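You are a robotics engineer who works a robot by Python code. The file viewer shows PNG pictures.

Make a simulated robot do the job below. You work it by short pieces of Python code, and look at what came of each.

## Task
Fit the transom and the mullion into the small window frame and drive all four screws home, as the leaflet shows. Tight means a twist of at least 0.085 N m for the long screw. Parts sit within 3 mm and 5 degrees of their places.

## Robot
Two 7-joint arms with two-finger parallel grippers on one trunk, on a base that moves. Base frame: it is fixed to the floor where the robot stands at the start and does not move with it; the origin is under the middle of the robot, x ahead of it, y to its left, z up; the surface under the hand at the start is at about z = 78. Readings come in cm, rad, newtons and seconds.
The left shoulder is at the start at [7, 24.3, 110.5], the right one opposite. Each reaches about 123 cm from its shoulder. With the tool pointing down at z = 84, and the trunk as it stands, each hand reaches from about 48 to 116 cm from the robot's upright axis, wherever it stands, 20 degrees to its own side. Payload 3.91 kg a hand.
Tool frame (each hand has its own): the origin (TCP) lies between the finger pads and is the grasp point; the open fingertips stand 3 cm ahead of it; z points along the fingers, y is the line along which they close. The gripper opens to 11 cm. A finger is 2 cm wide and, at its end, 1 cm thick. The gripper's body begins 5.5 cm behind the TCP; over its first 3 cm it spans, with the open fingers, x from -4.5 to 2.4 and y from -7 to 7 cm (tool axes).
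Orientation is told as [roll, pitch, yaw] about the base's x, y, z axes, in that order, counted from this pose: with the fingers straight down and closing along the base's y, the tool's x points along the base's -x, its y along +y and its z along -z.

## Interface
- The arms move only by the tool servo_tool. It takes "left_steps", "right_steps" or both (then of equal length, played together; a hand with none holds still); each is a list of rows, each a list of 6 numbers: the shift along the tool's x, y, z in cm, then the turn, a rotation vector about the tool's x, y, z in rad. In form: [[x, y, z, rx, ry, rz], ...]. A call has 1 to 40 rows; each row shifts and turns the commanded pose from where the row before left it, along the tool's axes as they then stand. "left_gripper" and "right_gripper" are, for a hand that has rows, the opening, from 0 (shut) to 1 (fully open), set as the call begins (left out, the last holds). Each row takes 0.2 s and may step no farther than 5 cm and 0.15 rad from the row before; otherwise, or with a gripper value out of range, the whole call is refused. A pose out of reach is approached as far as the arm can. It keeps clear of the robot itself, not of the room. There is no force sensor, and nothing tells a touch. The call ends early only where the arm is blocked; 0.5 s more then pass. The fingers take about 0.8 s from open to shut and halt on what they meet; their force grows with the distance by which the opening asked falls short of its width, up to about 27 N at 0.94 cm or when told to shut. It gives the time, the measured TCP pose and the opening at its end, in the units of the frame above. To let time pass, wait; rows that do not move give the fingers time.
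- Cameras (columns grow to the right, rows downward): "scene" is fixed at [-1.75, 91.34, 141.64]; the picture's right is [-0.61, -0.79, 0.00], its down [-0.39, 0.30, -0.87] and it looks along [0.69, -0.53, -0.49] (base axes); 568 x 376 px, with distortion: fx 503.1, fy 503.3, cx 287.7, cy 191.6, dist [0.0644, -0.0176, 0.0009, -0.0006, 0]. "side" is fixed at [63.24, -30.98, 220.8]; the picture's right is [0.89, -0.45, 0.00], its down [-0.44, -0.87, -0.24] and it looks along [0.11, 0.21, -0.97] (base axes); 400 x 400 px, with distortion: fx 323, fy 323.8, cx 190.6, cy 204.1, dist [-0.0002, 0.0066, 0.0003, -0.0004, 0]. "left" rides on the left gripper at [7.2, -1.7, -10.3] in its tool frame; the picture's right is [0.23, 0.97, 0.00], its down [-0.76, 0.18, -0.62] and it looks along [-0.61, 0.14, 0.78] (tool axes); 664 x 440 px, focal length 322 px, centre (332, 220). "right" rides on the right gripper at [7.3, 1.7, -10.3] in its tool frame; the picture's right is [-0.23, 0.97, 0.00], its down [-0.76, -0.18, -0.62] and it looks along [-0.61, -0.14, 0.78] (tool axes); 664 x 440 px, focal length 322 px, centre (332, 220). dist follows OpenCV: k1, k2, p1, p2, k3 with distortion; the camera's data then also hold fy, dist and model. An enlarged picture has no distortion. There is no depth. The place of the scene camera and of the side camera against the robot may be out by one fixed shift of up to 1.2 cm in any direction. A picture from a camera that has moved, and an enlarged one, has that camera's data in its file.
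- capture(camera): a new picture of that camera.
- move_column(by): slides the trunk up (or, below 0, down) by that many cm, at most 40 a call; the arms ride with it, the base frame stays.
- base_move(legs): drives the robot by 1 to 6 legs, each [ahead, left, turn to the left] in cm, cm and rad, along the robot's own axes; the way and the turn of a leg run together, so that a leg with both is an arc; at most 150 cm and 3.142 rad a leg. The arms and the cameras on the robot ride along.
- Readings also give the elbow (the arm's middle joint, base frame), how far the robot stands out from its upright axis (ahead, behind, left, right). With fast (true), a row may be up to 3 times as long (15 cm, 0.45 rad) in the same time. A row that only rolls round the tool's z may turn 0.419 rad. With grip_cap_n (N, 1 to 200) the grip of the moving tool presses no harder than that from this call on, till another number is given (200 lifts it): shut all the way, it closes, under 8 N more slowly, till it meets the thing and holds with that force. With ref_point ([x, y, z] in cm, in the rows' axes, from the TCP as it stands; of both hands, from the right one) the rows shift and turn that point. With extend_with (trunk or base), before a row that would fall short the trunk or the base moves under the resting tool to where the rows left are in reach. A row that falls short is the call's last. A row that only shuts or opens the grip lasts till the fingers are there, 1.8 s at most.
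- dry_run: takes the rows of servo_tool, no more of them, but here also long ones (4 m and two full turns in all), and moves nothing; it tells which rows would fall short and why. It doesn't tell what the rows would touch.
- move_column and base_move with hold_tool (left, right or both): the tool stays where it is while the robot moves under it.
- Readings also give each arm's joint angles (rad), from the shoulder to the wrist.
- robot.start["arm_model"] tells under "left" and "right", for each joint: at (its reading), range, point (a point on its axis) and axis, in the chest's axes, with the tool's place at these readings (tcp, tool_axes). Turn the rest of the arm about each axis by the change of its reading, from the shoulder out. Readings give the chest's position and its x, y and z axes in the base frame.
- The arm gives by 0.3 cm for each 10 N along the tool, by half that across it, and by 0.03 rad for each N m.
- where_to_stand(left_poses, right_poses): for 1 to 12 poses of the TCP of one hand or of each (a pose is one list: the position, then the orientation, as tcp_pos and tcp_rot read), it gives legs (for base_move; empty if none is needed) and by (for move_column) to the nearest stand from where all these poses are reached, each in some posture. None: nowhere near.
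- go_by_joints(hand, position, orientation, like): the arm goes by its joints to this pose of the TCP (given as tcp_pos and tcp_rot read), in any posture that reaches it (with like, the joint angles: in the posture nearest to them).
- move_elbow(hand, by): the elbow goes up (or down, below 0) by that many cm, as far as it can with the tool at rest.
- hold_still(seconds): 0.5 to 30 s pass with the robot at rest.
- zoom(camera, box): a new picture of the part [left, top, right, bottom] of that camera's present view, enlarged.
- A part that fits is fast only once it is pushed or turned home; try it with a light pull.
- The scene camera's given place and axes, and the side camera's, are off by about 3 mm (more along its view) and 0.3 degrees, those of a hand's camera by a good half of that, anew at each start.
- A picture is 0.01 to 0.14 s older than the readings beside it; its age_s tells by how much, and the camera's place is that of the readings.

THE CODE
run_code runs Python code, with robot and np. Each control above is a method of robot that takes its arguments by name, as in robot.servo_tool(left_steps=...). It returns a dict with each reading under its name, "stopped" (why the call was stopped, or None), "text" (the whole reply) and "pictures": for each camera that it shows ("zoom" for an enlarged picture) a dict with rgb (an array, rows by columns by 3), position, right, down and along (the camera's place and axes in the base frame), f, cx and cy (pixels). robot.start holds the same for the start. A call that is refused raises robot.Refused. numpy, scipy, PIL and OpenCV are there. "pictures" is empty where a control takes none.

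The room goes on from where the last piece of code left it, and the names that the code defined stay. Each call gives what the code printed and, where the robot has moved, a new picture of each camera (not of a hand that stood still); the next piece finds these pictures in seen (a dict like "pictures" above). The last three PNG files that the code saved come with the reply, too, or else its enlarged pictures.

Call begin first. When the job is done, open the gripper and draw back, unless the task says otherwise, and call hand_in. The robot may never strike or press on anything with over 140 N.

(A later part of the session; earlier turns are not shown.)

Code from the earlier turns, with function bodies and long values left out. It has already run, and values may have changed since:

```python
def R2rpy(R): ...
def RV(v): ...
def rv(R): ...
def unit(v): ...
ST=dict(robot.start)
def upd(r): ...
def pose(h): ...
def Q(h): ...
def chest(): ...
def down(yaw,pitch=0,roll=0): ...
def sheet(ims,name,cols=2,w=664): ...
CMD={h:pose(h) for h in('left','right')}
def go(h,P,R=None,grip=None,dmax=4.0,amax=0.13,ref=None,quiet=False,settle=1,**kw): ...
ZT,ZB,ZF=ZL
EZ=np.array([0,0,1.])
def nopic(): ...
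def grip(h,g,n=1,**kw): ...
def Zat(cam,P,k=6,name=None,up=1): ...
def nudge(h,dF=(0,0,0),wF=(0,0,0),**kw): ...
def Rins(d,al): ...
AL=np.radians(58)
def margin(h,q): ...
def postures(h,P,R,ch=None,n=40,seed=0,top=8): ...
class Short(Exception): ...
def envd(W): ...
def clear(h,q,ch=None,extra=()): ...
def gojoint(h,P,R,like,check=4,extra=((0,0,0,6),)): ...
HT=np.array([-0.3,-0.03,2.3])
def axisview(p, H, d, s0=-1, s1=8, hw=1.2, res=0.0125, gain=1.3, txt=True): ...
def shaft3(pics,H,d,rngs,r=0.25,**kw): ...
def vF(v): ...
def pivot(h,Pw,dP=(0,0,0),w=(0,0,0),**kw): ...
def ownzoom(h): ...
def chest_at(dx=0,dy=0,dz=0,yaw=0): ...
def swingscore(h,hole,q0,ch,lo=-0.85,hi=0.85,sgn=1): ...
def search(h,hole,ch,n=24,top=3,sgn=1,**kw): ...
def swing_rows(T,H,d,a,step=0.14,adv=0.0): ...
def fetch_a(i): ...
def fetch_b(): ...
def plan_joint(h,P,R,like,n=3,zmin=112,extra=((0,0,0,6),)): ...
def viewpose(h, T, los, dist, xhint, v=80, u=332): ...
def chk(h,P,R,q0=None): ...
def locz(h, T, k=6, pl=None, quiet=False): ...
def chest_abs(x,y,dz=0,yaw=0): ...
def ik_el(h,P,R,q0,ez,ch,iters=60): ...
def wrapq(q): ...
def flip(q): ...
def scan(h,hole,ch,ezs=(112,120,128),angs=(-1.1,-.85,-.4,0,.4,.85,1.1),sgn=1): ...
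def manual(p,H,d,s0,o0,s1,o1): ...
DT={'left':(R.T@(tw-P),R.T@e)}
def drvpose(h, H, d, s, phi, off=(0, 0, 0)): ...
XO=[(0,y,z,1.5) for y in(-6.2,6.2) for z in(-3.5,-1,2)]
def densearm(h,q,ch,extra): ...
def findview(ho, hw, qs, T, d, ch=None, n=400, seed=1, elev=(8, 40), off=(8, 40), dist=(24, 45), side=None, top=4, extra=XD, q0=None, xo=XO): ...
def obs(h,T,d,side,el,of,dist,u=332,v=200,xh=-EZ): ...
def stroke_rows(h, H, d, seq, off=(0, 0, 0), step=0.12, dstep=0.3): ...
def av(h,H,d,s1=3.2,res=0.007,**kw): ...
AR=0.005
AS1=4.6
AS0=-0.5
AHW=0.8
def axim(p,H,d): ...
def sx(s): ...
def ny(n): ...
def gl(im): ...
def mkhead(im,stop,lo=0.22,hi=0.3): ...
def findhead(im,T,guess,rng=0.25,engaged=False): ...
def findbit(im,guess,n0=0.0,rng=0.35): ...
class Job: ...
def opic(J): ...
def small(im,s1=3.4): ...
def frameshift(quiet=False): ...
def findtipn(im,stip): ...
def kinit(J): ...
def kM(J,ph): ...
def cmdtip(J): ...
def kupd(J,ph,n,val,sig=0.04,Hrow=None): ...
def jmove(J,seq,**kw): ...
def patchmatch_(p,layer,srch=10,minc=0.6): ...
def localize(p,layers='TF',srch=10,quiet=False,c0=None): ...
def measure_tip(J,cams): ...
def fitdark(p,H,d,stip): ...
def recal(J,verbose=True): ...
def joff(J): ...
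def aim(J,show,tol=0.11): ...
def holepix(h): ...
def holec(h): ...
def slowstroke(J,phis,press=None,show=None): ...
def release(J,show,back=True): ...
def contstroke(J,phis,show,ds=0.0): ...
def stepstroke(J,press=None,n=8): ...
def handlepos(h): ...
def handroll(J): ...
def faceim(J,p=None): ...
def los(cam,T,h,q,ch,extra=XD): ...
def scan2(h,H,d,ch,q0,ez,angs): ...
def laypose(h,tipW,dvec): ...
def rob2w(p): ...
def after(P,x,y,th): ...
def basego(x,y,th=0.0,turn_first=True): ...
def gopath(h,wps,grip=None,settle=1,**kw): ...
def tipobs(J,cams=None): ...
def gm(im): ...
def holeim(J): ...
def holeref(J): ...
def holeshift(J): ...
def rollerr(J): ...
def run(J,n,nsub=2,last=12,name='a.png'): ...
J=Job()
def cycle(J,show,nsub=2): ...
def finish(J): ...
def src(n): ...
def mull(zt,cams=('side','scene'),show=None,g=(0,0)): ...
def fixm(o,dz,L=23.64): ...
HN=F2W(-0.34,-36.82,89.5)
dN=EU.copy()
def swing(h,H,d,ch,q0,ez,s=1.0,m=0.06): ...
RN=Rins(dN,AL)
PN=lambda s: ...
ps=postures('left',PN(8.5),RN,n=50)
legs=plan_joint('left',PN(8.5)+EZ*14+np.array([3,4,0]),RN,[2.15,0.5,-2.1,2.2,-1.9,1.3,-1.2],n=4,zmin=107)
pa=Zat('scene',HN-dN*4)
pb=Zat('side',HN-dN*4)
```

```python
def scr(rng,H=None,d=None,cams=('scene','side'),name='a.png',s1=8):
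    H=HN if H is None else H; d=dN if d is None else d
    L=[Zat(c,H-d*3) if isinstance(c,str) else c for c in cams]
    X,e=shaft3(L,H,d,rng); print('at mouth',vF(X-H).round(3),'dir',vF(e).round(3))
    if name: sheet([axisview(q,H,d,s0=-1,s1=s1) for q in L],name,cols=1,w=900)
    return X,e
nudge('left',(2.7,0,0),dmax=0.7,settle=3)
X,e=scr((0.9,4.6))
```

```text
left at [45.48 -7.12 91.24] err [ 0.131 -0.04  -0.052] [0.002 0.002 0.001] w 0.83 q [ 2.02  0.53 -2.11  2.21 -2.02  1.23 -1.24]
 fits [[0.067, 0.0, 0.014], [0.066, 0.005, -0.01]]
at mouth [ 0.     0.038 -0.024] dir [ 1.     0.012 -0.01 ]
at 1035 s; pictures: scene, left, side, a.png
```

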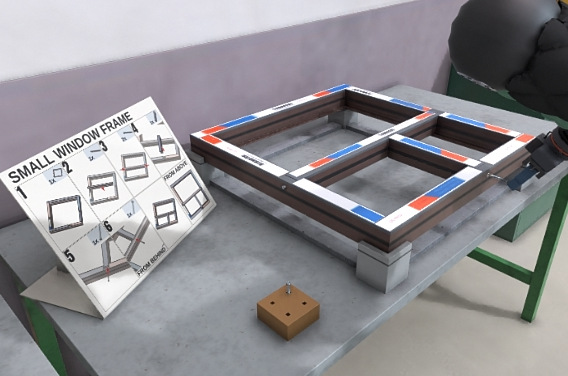

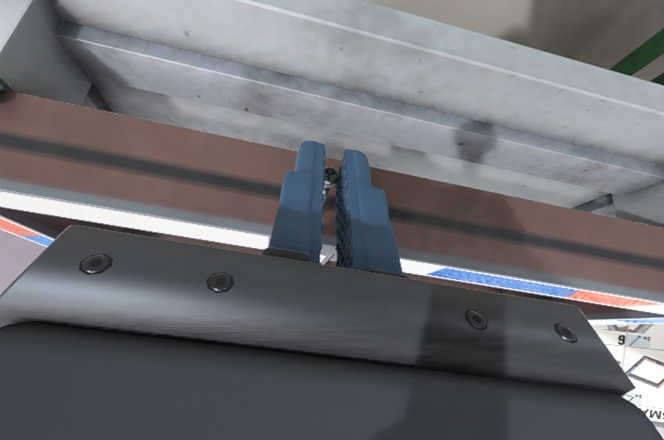

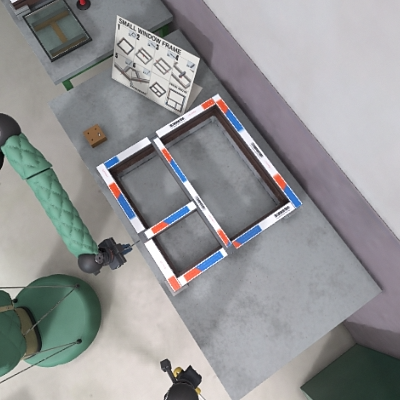

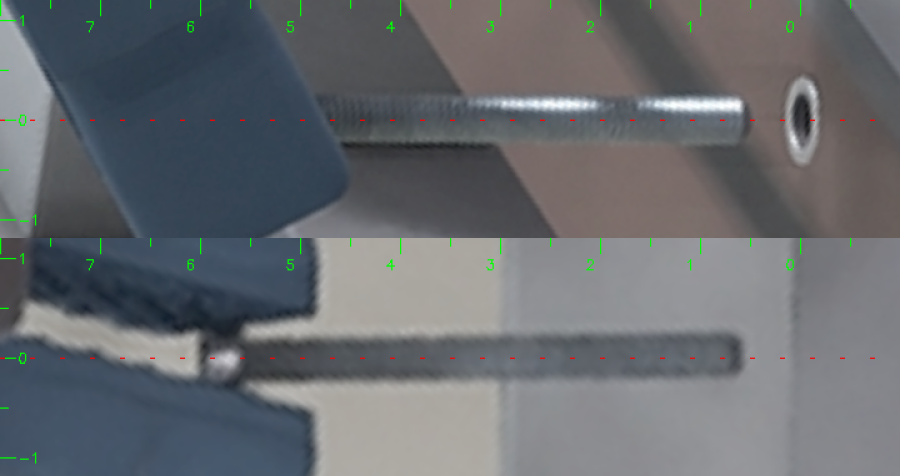

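```python
w=np.cross(e,dN)*0.8
pivot('left',HN-dN*0.58,dP=-(X-HN)*0.8+dN*0.3,w=w,dmax=0.3,settle=3)
X,e=scr((0.6,4.3),name=None)
go('left',CMD['left'][0]-(X-HN)*0.7+dN*1.5,dmax=0.15,settle=3)
X,e=scr((0.3,2.7))
```

```text
left at [45.5  -6.98 91.29] err [-0.13   0.031  0.031] [-0.003  0.005  0.002] w 0.83 q [ 2.01  0.53 -2.11  2.21 -2.04  1.23 -1.24]
 fits [[0.063, -0.05, 0.002], [0.065, -0.015, -0.006]]
at mouth [-0.     0.011 -0.056] dir [1.    0.006 0.001]
left at [47.14 -6.9  91.26] err [ 0.02  -0.061 -0.039] [-0.003  0.005  0.002] w 0.83 q [ 2.01  0.54 -2.11  2.18 -2.03  1.21 -1.27]
 fits [[0.056, 0.02, 0.002], [0.06, 0.01, -0.006]]
at mouth [-0.     0.014  0.026] dir [1.    0.006 0.001]
at 1039 s; pictures: scene, left, side, a.png
```

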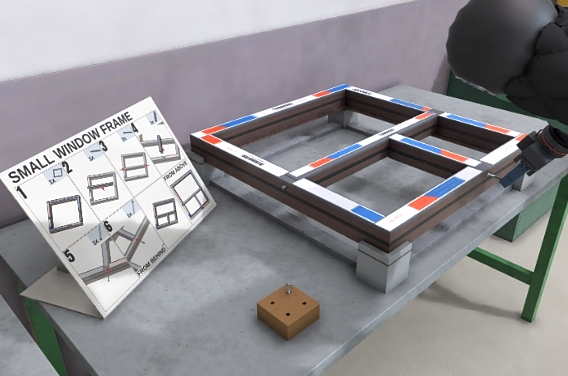

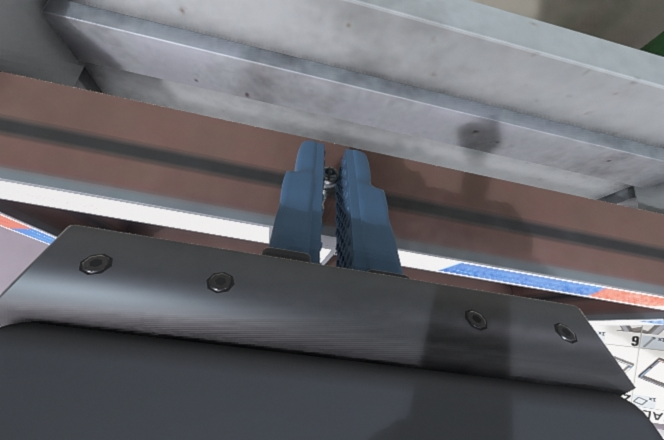

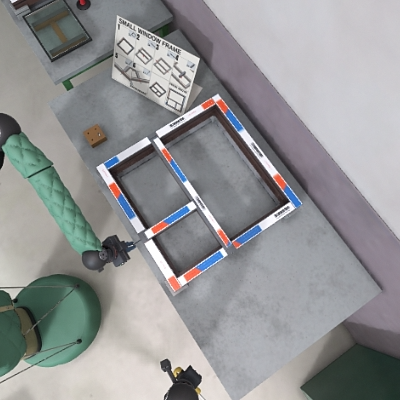

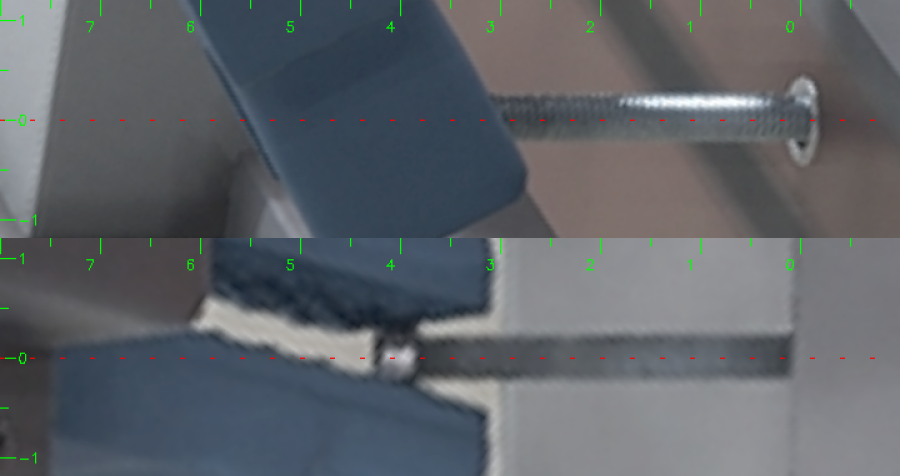

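```python
go('left',CMD['left'][0]+dN*2.4,dmax=0.2,settle=3)
L1=[Zat(c,HN-dN*3) for c in('scene','side')]
go('left',CMD['left'][0]+dN*0.42,dmax=0.1,settle=3)
L2=[Zat(c,HN-dN*3) for c in('scene','side')]
sheet([axisview(q,HN,dN,s0=-1,s1=5) for q in L1+L2],'a.png',cols=2,w=600)
```

```text
left at [49.56 -6.52 91.23] err [ 0.057  0.033 -0.069] [-0.003  0.005  0.002] w 0.83 q [ 2.01  0.53 -2.12  2.13 -2.02  1.18 -1.31]
left at [49.89 -6.59 91.12] err [-0.03  -0.087 -0.179] [-0.003  0.005  0.002] w 0.83 q [ 2.01  0.53 -2.12  2.12 -2.02  1.18 -1.32]
at 1044 s; pictures: scene, left, side, a.png
```

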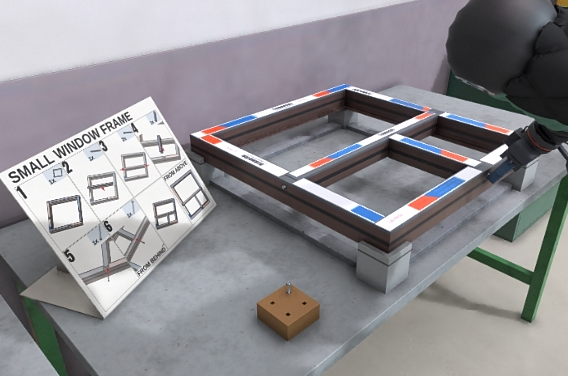

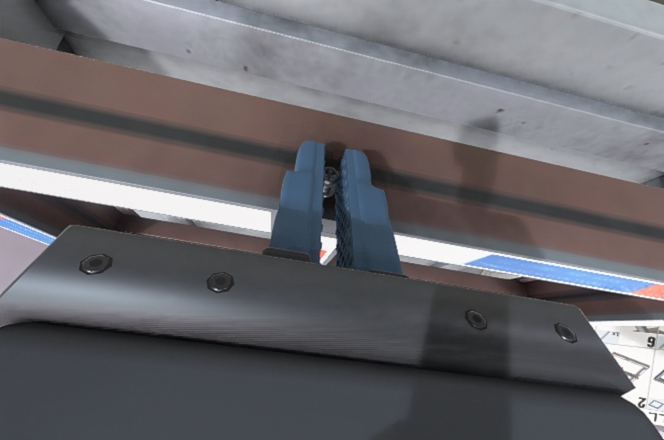

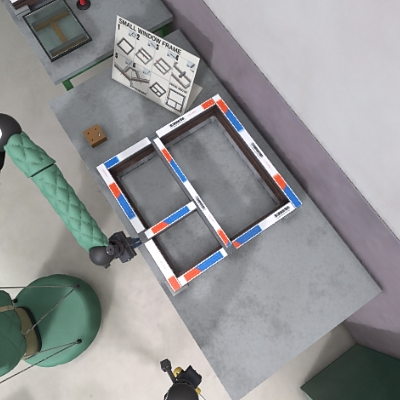

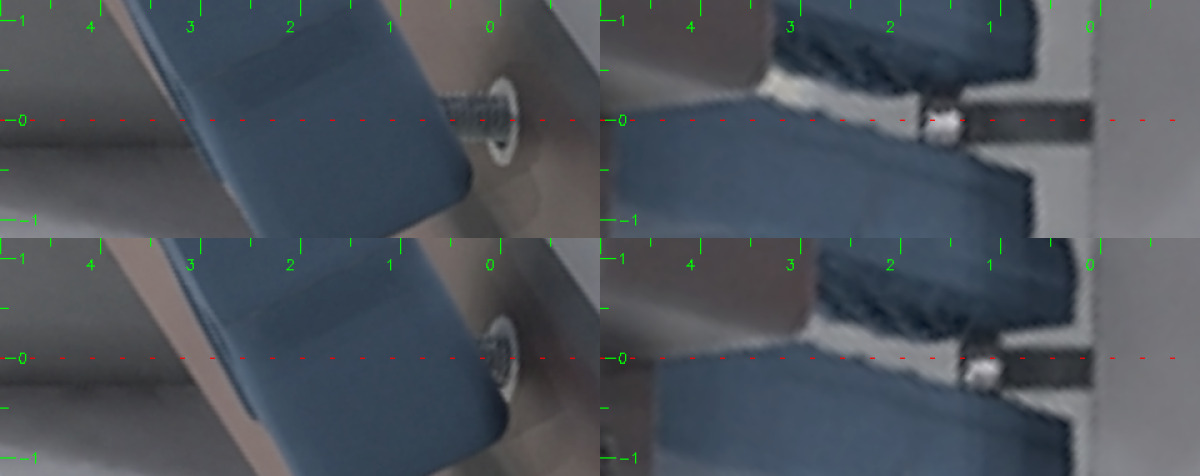

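```python
grip('left',0.12); grip('left',0.22)
go('left',CMD['left'][0]-dN*3+EZ*0.5,dmax=0.5)
go('left',CMD['left'][0]-dN*3+EZ*6,dmax=2,settle=2)
L2=[Zat(c,HN-dN*1.5) for c in('scene','side')]
sheet([axisview(q,HN,dN,s0=-1,s1=4) for q in L2]+[Zat('left',HN-dN*1.4)['rgb']],'a.png',cols=2,w=600)
FS=frameshift(); o=mull(ZF)
```

```text
left grip 1.3
left grip 2.38
left at [46.89 -6.73 91.79] err [-0.051  0.131 -0.009] [ 0.005 -0.001  0.001] w 2.38 q [ 2.02  0.53 -2.11  2.18 -2.02  1.22 -1.27]
left at [44.32 -7.35 97.81] err [ 0.357 -0.131  0.011] [0.005 0.002 0.001] w 2.38 q [ 2.1   0.55 -2.05  2.23 -1.91  1.26 -1.29]
frame shift a,b,turn [-0.047 -0.11   0.   ] 69
near end [ 0.027 -0.051  0.001] far end [-0.017  0.029  0.013]
at 1048 s; pictures: scene, left, side, a.png
```

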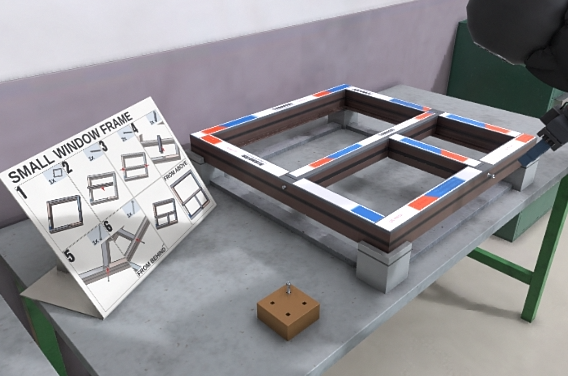

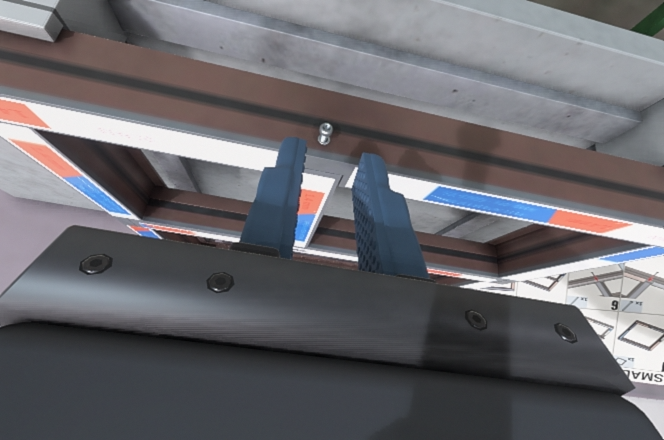

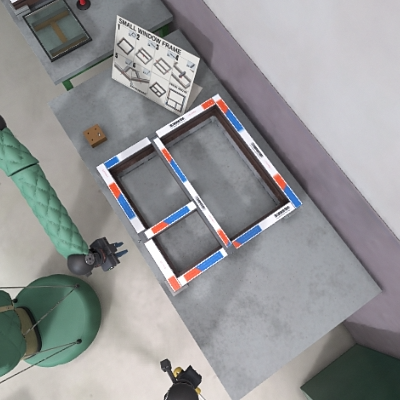

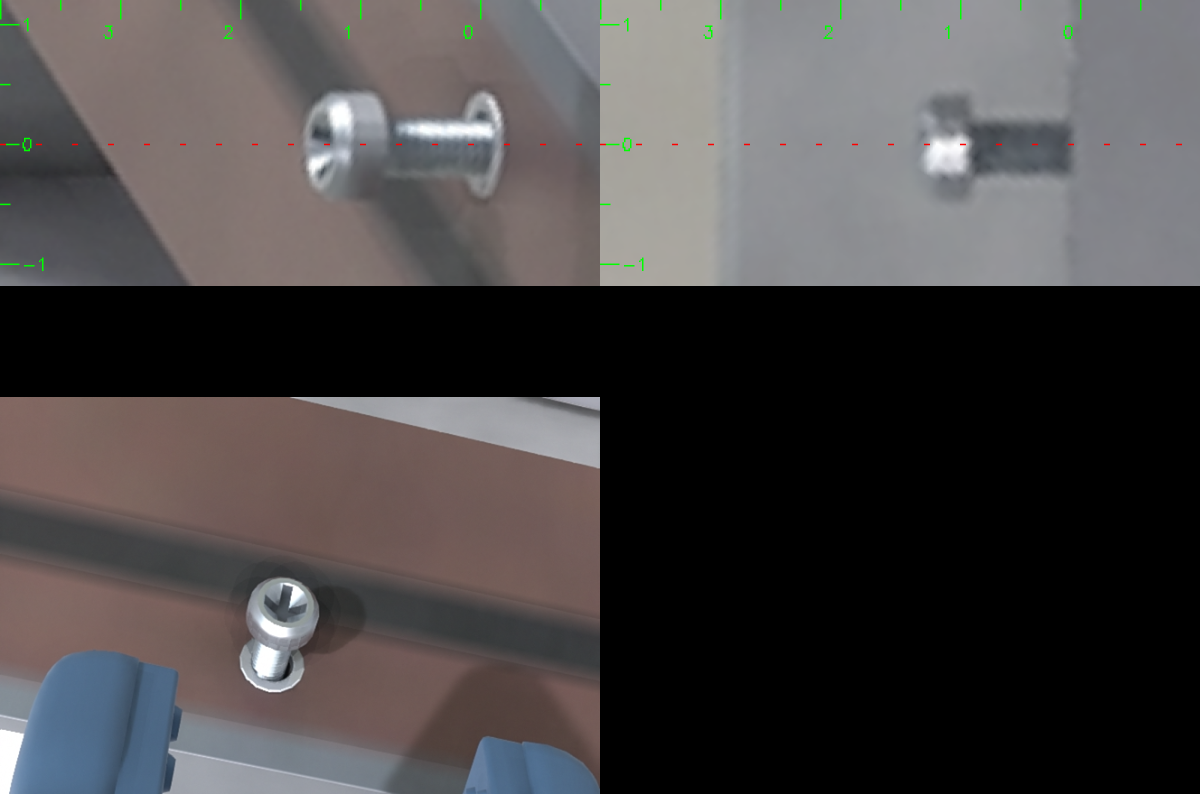

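```python
for P,R in [((52,25,112),down(np.pi/2)),((55,35,110),down(np.pi/2)),((60,25,118),down(np.pi/2)),((45,45,100),down(np.pi/2)),(rob2w((27,66,100)),down(1.87)),(rob2w((22,64,70)),down(1.87))]:
  for ez in(110,125,140):
    q=ik_el('left',np.array(P,float),R,np.array([2.1,0.8,-2.0,2.0,-1.3,1.5,-0.5]),ez,chest())
    if q is None: continue
    print(np.round(P),ez,q.round(2),'m %.2f'%margin('left',q),'scene %.1f side %.1f'%(los('scene',HN-dN*2,'left',q,chest(),extra=XO),los('side',HN-dN*2,'left',q,chest(),extra=XO)))
print(R2rpy(RN))
nopic()
```

```text
[ 52  25 112] 110 [ 1.49  0.98 -1.07  1.79 -1.52  2.   -0.76] m 0.01 scene -1.6 side 26.6
[ 52  25 112] 125 [ 2.07  1.02 -1.84  1.79 -1.28  1.67 -0.82] m 0.34 scene -3.6 side 26.6
[ 52  25 112] 140 [ 2.52  0.83 -2.5   1.79 -1.01  1.35 -0.97] m 0.07 scene 10.4 side 26.6
[ 55  35 110] 110 [ 1.49  1.06 -1.11  1.66 -1.57  1.96 -0.98] m 0.05 scene 0.1 side 36.3
[ 55  35 110] 125 [ 2.14  1.07 -1.99  1.66 -1.3   1.63 -1.03] m 0.38 scene -4.0 side 36.3
[ 55  35 110] 140 [ 2.55  0.84 -2.67  1.66 -0.98  1.31 -1.18] m -0.10 scene 10.2 side 36.3
[ 60  25 118] 110 [ 1.5   0.8  -0.93  1.52 -1.66  2.15 -0.89] m -0.14 scene -0.2 side 28.8
[ 60  25 118] 125 [ 1.98  0.89 -1.67  1.52 -1.32  1.79 -0.92] m 0.21 scene -3.4 side 28.8
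[ 60  25 118] 140 [ 2.41  0.74 -2.37  1.52 -0.98  1.47 -1.06] m 0.19 scene 12.3 side 28.8
[ 45  45 100] 110 [ 1.43  1.37 -1.26  1.84 -1.54  1.75 -1.09] m 0.26 scene 1.7 side 44.4
[ 45  45 100] 125 [ 2.56  1.25 -2.6   1.84 -1.32  1.43 -1.14] m -0.04 scene -5.4 side 44.4
[ 45  45 100] 140 [ 2.77  0.92 -3.08  1.84 -1.03  1.1  -1.28] m -0.51 scene 3.4 side 44.4
[  6.  54. 100.] 110 [ 1.62  2.2  -1.4   2.34 -1.44  1.74 -1.12] m 0.17 scene 7.6 side 67.6
[  6.  54. 100.] 125 [ 4.3   0.86 -4.33  2.34 -1.33  1.43 -1.17] m -1.77 scene 7.6 side 67.6
[  6.  54. 100.] 140 [ 3.9   0.72 -4.21  2.34 -1.19  1.11 -1.28] m -1.64 scene 7.6 side 67.6
[ 1. 52. 70.] 110 [ 4.68  0.93 -5.24  2.33 -1.95  1.16 -1.08] m -2.67 scene 31.8 side 67.4
[ 1. 52. 70.] 125 [ 4.03  1.06 -4.88  2.33 -1.91  0.79 -0.91] m -2.32 scene 30.4 side 67.4
[ 0.    -0.559  0.12 ]
at 1048 s; pictures: n.png
```

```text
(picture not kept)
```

```python
gopath('left',[(np.array([46,-2,110.]),RN),(np.array([54,14,117.]),down(0.8,-0.25)),(np.array([60,28,118.]),down(np.pi/2))],grip=0.5)
print(ST['left_elbow'])
r=upd(robot.move_elbow(hand='left',by=float(np.clip(140-ST['left_elbow'][2],-20,20)))); print(ST['left_elbow'],Q('left').round(2))
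print('scene',los('scene',HN-dN*2,'left',Q('left'),chest(),extra=XO))
Pn,Rn=drvpose('right',HN,dN,5.5,0)
print(Pn,R2rpy(Rn),Q('right').round(2),ST['right_elbow'])
q=chk('right',Pn+EZ*14,Rn); chk('right',Pn,Rn,q)
nopic()
```

```text
left at [ 60.31  27.99 117.95] err [ 0.31 -0.01 -0.05] [-0.004  0.005  0.001] w 5.48 q [ 2.27  0.87 -2.09  1.53 -1.15  1.63 -1.01]
[14.82, 51.49, 133.19]
[13.23, 47.79, 140.45] [ 2.45  0.76 -2.42  1.53 -0.97  1.47 -1.1 ]
scene 12.33644824583067
[30.613 -8.883 91.195] [-0.     0.075  0.117] [ 2.13  1.15 -1.86  1.86 -1.3   1.71 -1.25] [6.71, -84.07, 122.94]
[ 31.  -9. 105.] [ 1.98  0.48 -1.7   2.15 -1.16  1.44 -1.66] el [ 31. -58. 130.] {'table': 29.2, 'frame': 23.9, 'jig': 27.6, 'leaf': 81.5, 'wall': 93.0, 'arm': 33.1}
[31. -9. 91.] [ 1.84  0.46 -1.85  2.18 -1.38  1.31 -1.6 ] el [ 34. -57. 123.] {'table': 19.3, 'frame': 18.2, 'jig': 22.3, 'leaf': 76.9, 'wall': 93.0, 'arm': 36.1}
at 1054 s; pictures: scene, left, side, n.png
```

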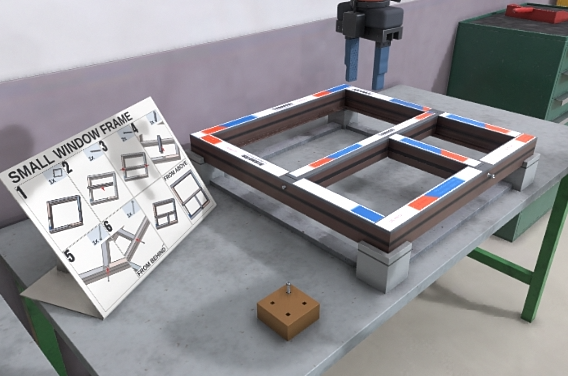

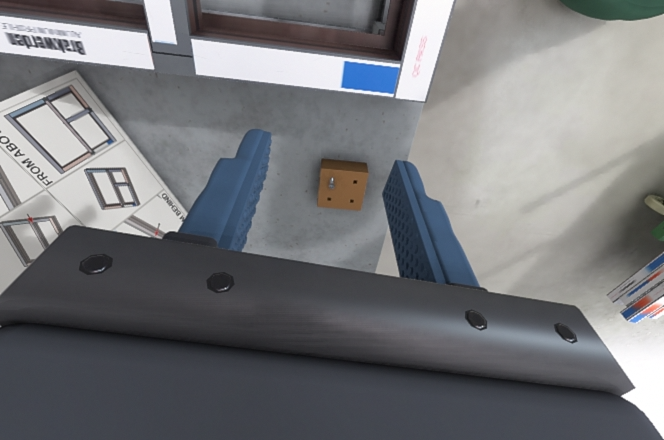

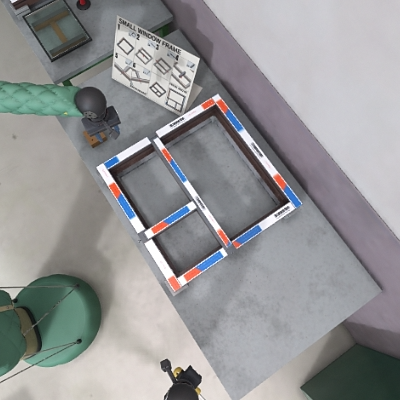

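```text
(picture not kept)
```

```python
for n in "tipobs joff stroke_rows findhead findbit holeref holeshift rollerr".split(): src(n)
print(type(J),AS0,AS1,AR,AHW)
gopath('right',[(np.array([40,-32,110.]),down(-0.5)),(Pn+EZ*14,Rn),(Pn,Rn)],dmax=3,settle=3); print(ST['right_elbow'],ST['right_grip_width'])
L2=[Zat(c,HN-dN*3) for c in('scene','side')]
sheet([axisview(q,HN,dN,s0=-1,s1=9) for q in L2],'a.png',cols=1,w=900)
```

```text
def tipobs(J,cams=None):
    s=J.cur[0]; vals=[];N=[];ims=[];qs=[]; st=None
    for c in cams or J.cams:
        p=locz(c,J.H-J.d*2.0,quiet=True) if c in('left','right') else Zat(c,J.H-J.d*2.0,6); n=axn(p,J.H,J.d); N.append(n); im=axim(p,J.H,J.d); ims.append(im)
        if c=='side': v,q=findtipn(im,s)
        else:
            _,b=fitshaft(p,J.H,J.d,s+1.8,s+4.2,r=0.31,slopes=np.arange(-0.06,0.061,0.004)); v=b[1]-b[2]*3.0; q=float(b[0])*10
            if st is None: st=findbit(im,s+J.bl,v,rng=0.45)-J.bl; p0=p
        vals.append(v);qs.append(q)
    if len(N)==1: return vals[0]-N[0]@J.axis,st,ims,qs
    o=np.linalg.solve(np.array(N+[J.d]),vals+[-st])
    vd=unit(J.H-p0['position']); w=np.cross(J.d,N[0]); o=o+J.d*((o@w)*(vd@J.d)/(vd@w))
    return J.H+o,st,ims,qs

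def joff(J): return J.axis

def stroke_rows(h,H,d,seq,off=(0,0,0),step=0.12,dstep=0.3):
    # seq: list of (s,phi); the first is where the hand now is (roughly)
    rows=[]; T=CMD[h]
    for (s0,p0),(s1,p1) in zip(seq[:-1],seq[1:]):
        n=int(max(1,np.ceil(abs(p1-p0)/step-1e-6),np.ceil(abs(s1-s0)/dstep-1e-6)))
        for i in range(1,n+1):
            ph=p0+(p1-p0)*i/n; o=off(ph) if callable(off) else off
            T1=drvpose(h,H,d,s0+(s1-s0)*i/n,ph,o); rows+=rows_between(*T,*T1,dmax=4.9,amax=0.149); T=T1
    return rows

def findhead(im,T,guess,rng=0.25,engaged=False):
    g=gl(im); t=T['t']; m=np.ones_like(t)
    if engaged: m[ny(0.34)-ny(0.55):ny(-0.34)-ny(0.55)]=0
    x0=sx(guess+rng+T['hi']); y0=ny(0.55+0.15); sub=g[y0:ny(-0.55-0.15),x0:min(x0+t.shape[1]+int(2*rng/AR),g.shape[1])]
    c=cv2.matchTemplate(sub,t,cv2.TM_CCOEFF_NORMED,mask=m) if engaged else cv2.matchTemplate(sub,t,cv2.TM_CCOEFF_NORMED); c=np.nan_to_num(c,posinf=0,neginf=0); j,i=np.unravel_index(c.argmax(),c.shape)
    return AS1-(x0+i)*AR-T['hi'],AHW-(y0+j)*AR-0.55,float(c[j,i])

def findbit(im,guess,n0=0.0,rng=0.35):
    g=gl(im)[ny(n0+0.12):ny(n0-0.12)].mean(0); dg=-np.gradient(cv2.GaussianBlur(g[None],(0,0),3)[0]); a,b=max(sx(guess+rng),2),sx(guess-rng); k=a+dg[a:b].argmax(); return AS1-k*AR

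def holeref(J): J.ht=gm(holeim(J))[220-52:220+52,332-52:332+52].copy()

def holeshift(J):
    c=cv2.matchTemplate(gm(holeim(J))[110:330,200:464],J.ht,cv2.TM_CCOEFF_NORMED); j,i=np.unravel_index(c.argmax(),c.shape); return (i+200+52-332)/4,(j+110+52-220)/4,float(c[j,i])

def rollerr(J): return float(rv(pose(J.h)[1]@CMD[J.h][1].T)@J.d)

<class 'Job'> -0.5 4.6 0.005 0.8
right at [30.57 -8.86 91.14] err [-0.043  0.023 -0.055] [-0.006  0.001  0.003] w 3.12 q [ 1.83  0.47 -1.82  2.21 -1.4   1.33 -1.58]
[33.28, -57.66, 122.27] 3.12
at 1061 s; pictures: scene, right, side, a.png
```

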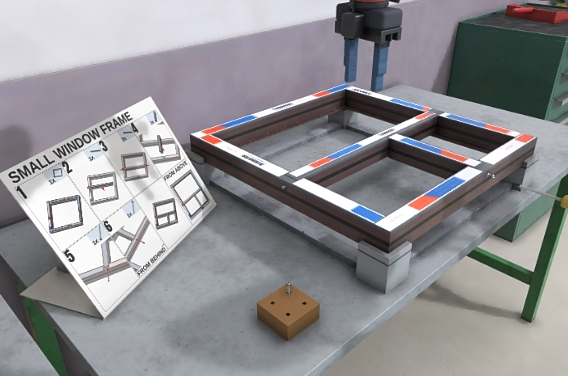

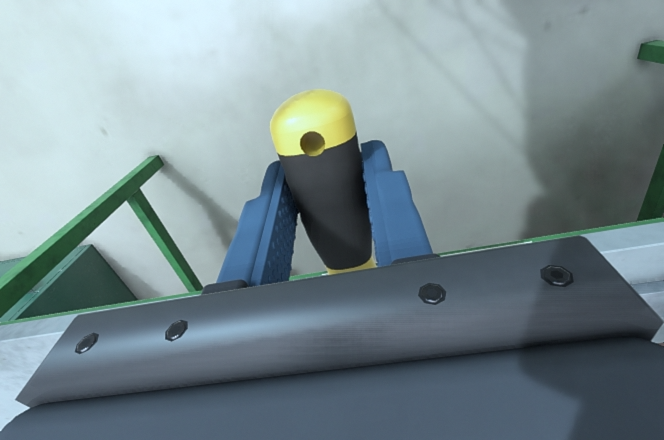

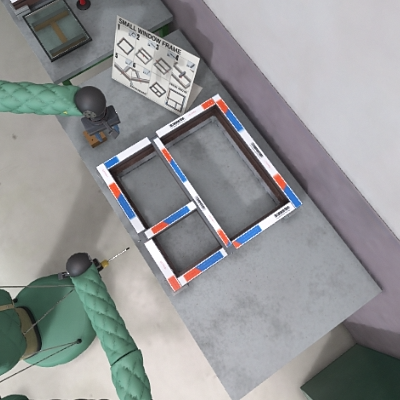

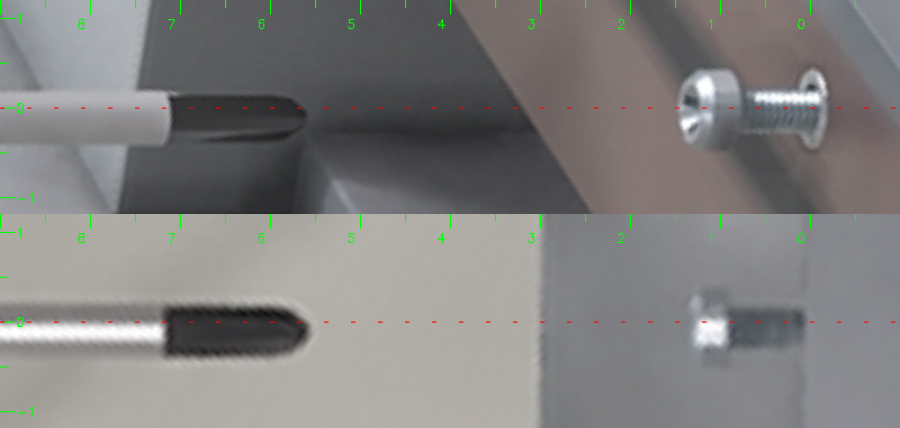

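```python
r=upd(robot.move_elbow(hand='right',by=4)); print(ST['right_elbow'])
JL=J
J=Job(); J.__dict__.update(h='right',o='scene',cams=['scene','side'],H=HN.copy(),d=dN.copy(),A0=-0.78,A1=0.9,cur=(5.5,0),n=0,press=0.12,adv=0.04,axis=np.zeros(3),log=[],bl=1.52,g=np.array([0,0,1.7]),hole=(312,144),relim=-0.016,dulim=3.0,head=1.30,bias=0.18,last=None,two=True)
J.T=mkhead(axim(opic(J),J.H,J.d),J.head,lo=0.22,hi=0.35)
aim_old=aim
def note_tip(J):
    tw,st,ims,qs=tipobs(J); J.last=(tw,*CMD[J.h]) if min(qs)>0.35 else None; e=tw-J.H-J.axis; return e-J.d*(e@J.d),ims
def aim(J,show,tol=0.11):
    if not getattr(J,'two',False): return aim_old(J,show,tol)
    for k in range(4):
        tw,st,ims,qs=tipobs(J)
        if min(qs)<0.35: show+=[small(i) for i in ims]; raise Short('tip not seen %s'%qs)
        if k==0:
            P,R=CMD[J.h]; Pm,Rm=pose(J.h); Qc=RV(0.4*rv(Rm@R.T)); R=Qc@R; I=np.eye(3); O=np.zeros((3,3))
            A=[np.c_[I,R]/0.03,np.c_[I,O]/0.12,np.c_[I,O]/0.10]; B=[(tw-P)/0.03,np.zeros(3),(Pm-P)/0.10]
            if J.last is not None:
                t1,P1,R1=J.last; Pp=I-np.outer(J.d,J.d); A.append(Pp@np.c_[I,Qc@R1]/0.05); B.append(Pp@(t1-P1)/0.05); J.last=None
            x=np.linalg.lstsq(np.vstack(A),np.concatenate(B),rcond=None)[0]; dr=np.linalg.norm(x[:3]); CMD[J.h]=(P+x[:3],R)
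        P,R=CMD[J.h]; t_old,e_old=DT[J.h]; t=R.T@(tw-P)
        if np.linalg.norm(t-t_old)>0.7: show+=[small(i) for i in ims]; raise Short('tip jumped %s'%(t-t_old))
        DT[J.h]=(t,unit(t-J.g))
        e=tw-J.H-J.axis; e=e-J.d*(e@J.d)
        if np.linalg.norm(e)<tol: return e,k,ims,dr
        jmove(J,[J.cur])
    show+=[small(i) for i in ims]; raise Short('cannot aim')
show=[]
jmove(J,[(2.2,0)],dstep=0.6); 
for i in range(2):
    jmove(J,[(2.2,J.A1)]); e,ims=note_tip(J); print('A1',vF(e).round(2),Q('right').round(2),ST['right_elbow']); show+=[small(i,4.4) for i in ims]
    jmove(J,[(2.2,J.A0)]); e,k,ims,dr=aim(J,show); print('A0',vF(e).round(2),k,dr,DT['right'][0],Q('right').round(2),ST['right_elbow']); show+=[small(i,4.4) for i in ims]
sheet(show,'a.png',cols=2,w=560)
```

```text
[32.68, -55.94, 126.57]
A1 [-0.   -0.02 -0.17] [ 1.52  0.81 -1.69  2.22 -1.21  0.66 -2.14] [24.39, -72.85, 108.41]
A0 [-0.   -0.01 -0.11] 1 0.14947351764674027 [-16.592   0.081   0.736] [ 2.03  0.05 -2.11  1.98 -1.21  1.72 -1.55] [34.48, -35.59, 133.01]
A1 [-0.   -0.1   0.03] [ 1.53  0.81 -1.7   2.22 -1.23  0.65 -2.12] [24.98, -72.46, 108.68]
A0 [-0.    0.07 -0.08] 1 0.05358413853877846 [-16.603   0.09    0.657] [ 2.04  0.04 -2.12  1.97 -1.21  1.72 -1.55] [34.2, -35.24, 133.04]
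at 1080 s; pictures: scene, right, side, a.png
```

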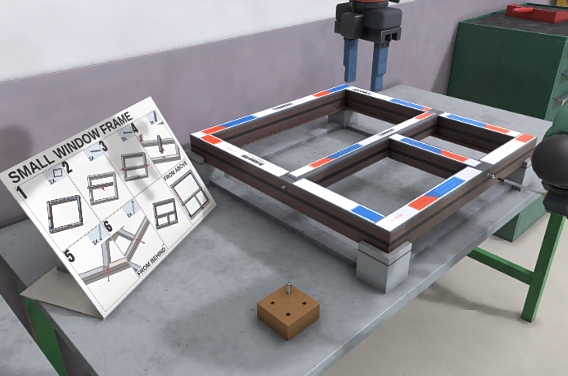

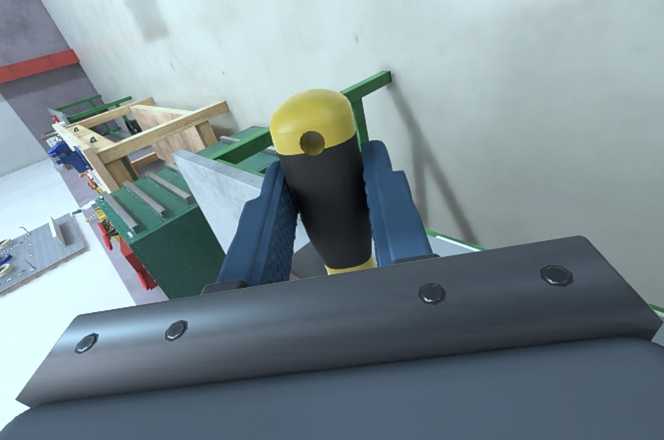

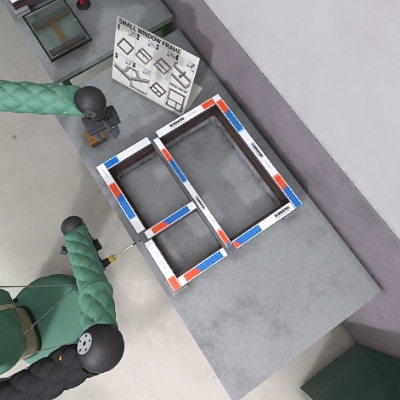

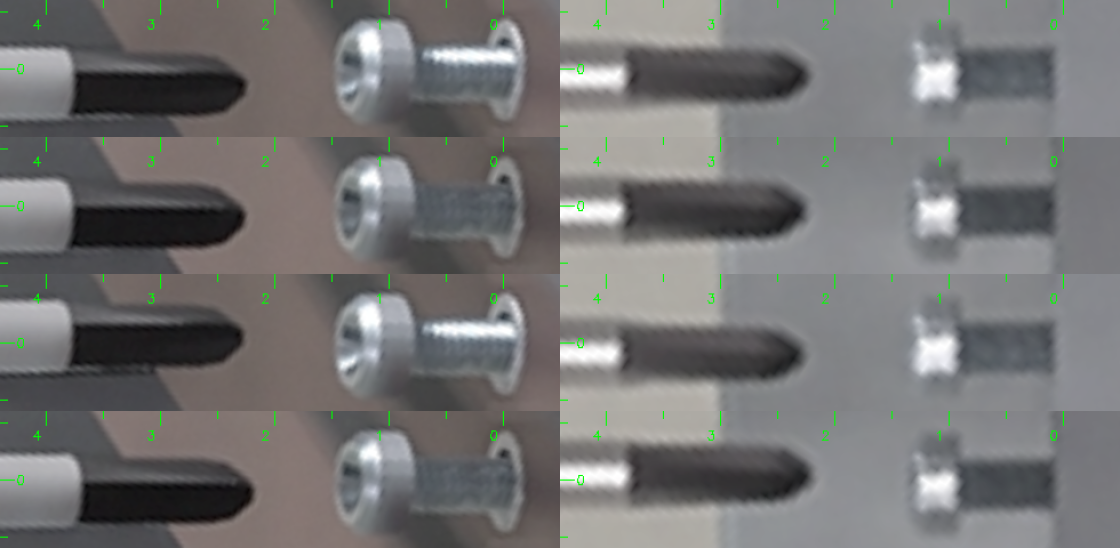

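```python
show=[]
for s in(1.4,0.95,0.8,0.65):
    jmove(J,[(s,J.A0)],dstep=0.15); im=axim(opic(J),J.H,J.d); show+=[small(im),small(axim(Zat('side',J.H-J.d*1.5),J.H,J.d))]
    print(s,findhead(im,J.T,1.2,rng=0.3,engaged=True),findbit(im,s+J.bl,rng=0.45)-J.bl)
jmove(J,[(1.8,J.A0)],dstep=0.3); im=axim(opic(J),J.H,J.d); print(findhead(im,J.T,1.2,rng=0.3)); show+=[small(im),small(axim(Zat('side',J.H-J.d*1.5),J.H,J.d))]
sheet(show,'a.png',cols=2,w=480)
```

```text
1.4 (np.float64(1.2849999999999997), np.float64(-0.010000000000000009), 0.9395779967308044) 1.4849999999999999
0.95 (np.float64(1.0999999999999996), np.float64(0.015000000000000013), 0.8840776085853577) 0.9749999999999996
0.8 (np.float64(1.0749999999999993), np.float64(0.0050000000000000044), 0.8730764389038086) 0.8699999999999997
0.65 (np.float64(1.0849999999999995), np.float64(0.015000000000000013), 0.8605853915214539) 0.8699999999999997
(np.float64(1.0999999999999996), np.float64(0.020000000000000018), 0.8405648469924927)
at 1085 s; pictures: scene, side, a.png
```

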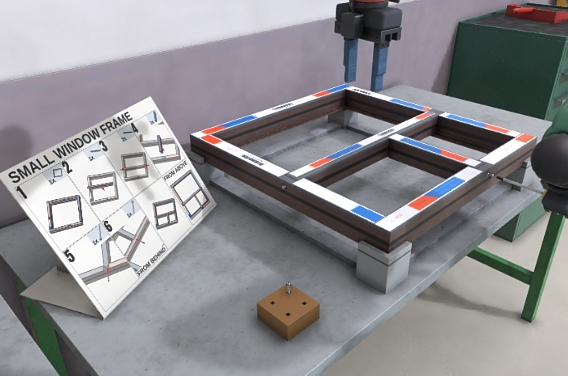

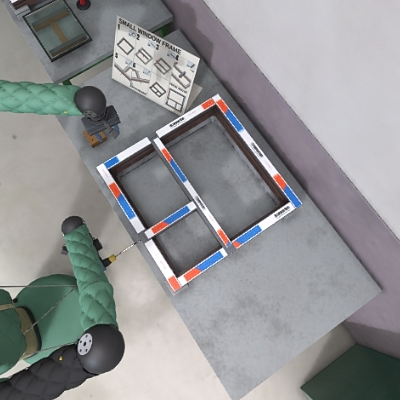

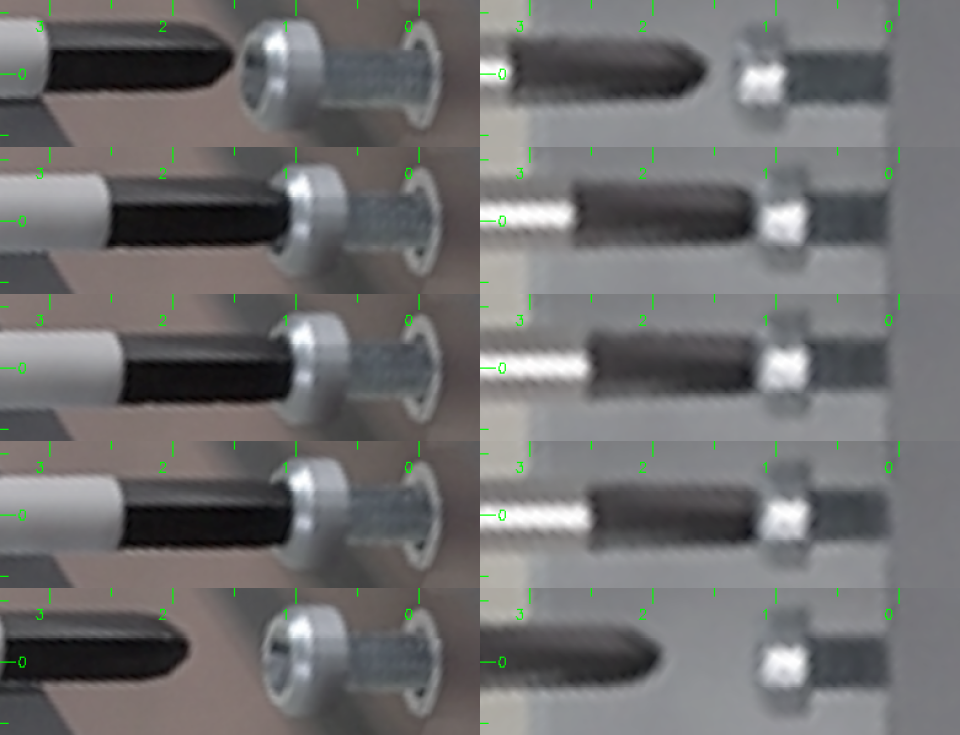

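```python
def cycle(J,show,nsub=2):
    e,k,ims,dr=aim(J,show)
    hs,hn,hq=findhead(ims[0],J.T,J.head,rng=0.3); J.head=hs; sin=hs-0.35-J.press
    jmove(J,[(hs+0.05,J.A0),(sin,J.A0)],dstep=0.2); holeref(J); r0=rollerr(J); log=[]; im=None; stall=False; tp=np.nan
    t0_,e0_=DT[J.h]; DT[J.h]=(t0_+np.array([0,0,J.bias]),e0_)
    try:
        for i,ph in enumerate(np.linspace(J.A0,J.A1,nsub+1)[1:]):
            jmove(J,[(sin-J.adv*(i+1)/nsub,ph)],step=0.11); du,dv,q=holeshift(J); re=rollerr(J); log.append('%.0f/%.1f'%(re*1000,du))
            if i==(nsub-1)//2:
                im=axim(opic(J),J.H,J.d); tp=findbit(im,hs+J.bl-0.35,rng=0.45)-J.bl
            if re<J.relim or abs(du)>J.dulim: stall=True; break
    finally: DT[J.h]=(t0_,e0_)
    show+=[small(ims[0]),small(ims[-1]),small(im if im is not None else axim(opic(J),J.H,J.d))]
    msg='%d aim%s k%d dr%.2f| head %.3f n%.2f (q%.2f) depth %.2f | roll %.0f: %s | t%s w%.2f el%.0f'%(J.n,vF(e).round(2),k,dr,hs,hn,hq,hs-tp,r0*1000,' '.join(log),DT[J.h][0].round(2),ST[J.h+'_grip_width'],ST[J.h+'_elbow'][2])
    J.n+=1; J.log.append(hs)
    if stall: print(msg); print('STALL at',J.cur); return False
    if np.isfinite(tp): J.head=min(hs,tp+0.36)
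    if getattr(J,'two',False):
        jmove(J,[(J.cur[0],J.A1-0.03),(hs+0.55,J.A1-0.03)],dstep=0.35,step=0.14); e1,_=note_tip(J); msg+=' out%s'%vF(e1).round(2); print(msg)
        jmove(J,[(hs+0.55,J.A0)],dstep=0.35,step=0.14)
    else:
        print(msg); jmove(J,[(J.cur[0],J.A1-0.03),(hs+0.55,J.A1-0.03),(hs+0.55,J.A0)],dstep=0.35,step=0.14)
    return True
J.head=1.095; J.T=mkhead(axim(opic(J),J.H,J.d),J.head,lo=0.22,hi=0.35); J.axis=np.array([0,0,0.0])
run(J,3)
```

```text
0 aim[ 0.    0.   -0.04] k1 dr0.05| head 1.095 n-0.01 (q0.99) depth 0.32 | roll -2: -2/0.0 -0/-0.5 | t[-16.59   0.04   0.59] w3.12 el109 out[-0.    0.12 -0.06]
1 aim[-0.   -0.07  0.07] k3 dr0.11| head 1.035 n-0.04 (q0.89) depth 0.30 | roll -2: -5/-0.2 -3/-0.5 | t[-16.5   0.1   0.9] w3.11 el109 out[-0.    0.03 -0.12]
2 aim[-0.   -0.04 -0.07] k1 dr0.22| head 1.025 n0.02 (q0.91) depth 0.32 | roll 3: -8/-0.2 -1/-0.2 | t[-16.7    0.15   1.03] w3.11 el109 out[ 0.    0.04 -0.16]
73 s
at 1124 s; pictures: scene, side, a.png
```

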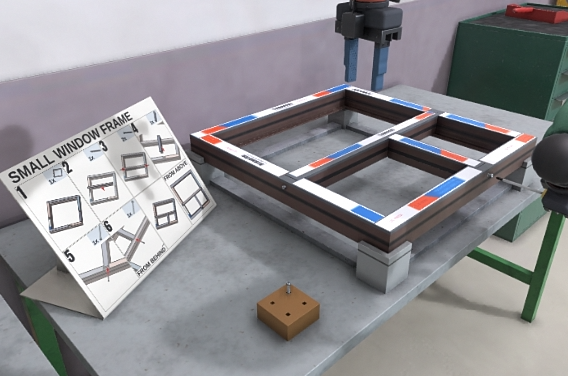

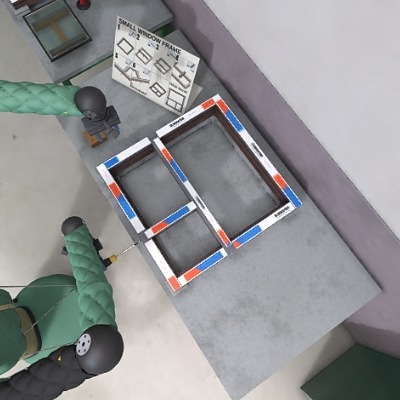

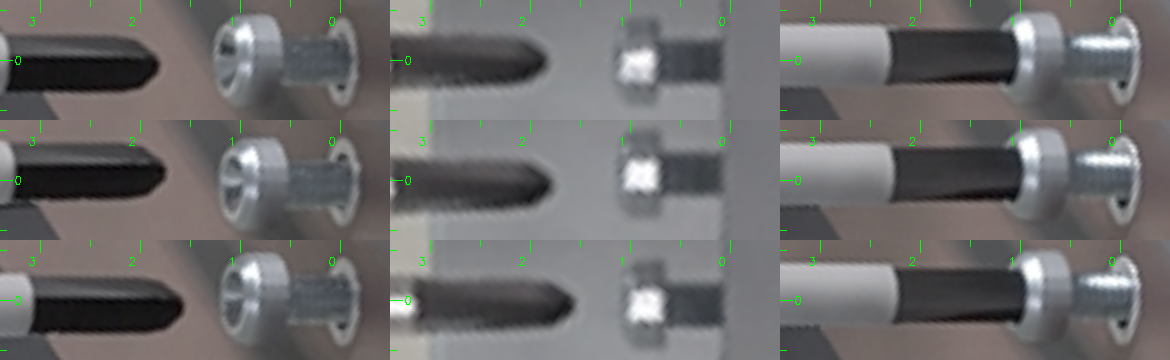

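```python
J.bias=0.08
run(J,9)
```

```text
3 aim[-0.    0.07 -0.02] k1 dr0.13| head 0.965 n-0.02 (q0.87) depth 0.32 | roll 1: 0/0.2 -8/0.0 | t[-16.64   0.22   1.26] w3.11 el109 out[-0.   -0.13 -0.1 ]
4 aim[-0.    0.08 -0.07] k2 dr0.05| head 0.950 n0.02 (q0.89) depth 0.33 | roll 1: -2/0.0 -2/-0.2 | t[-16.69   0.31   1.22] w3.12 el109 out[ 0.   -0.17 -0.18]
5 aim[-0.    0.   -0.05] k2 dr0.07| head 0.910 n0.02 (q0.85) depth 0.34 | roll 1: -4/0.0 -4/0.0 | t[-16.76   0.26   1.32] w3.12 el109 out[-0.   -0.15 -0.18]
6 aim[-0.   -0.03 -0.  ] k2 dr0.20| head 0.865 n0.02 (q0.80) depth 0.32 | roll -6: -5/-0.2 -3/-0.5 | t[-16.7    0.12   1.47] w3.12 el110 out[-0.   -0.15 -0.06]
7 aim[ 0.    0.02 -0.07] k1 dr0.16| head 0.825 n0.02 (q0.83) depth 0.33 | roll -4: -5/0.0 -4/0.0 | t[-16.66   0.17   1.52] w3.12 el110 out[-0.   -0.16 -0.15]
138 s
Traceback (most recent call last):
  File "code154", line 3, in <module>
    run(J,9)
    ~~~^^^^^
  File "code111", line 41, in run
    ok=cycle(J,show,nsub)
  File "code153", line 3, in cycle
    e,k,ims,dr=aim(J,show)
               ~~~^^^^^^^^
  File "code151", line 26, in aim
    show+=[small(i) for i in ims]; raise Short('cannot aim')
                                   ^^^^^^^^^^^^^^^^^^^^^^^^^
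Short: cannot aim
at 1188 s; pictures: scene, right, side, a.png
```

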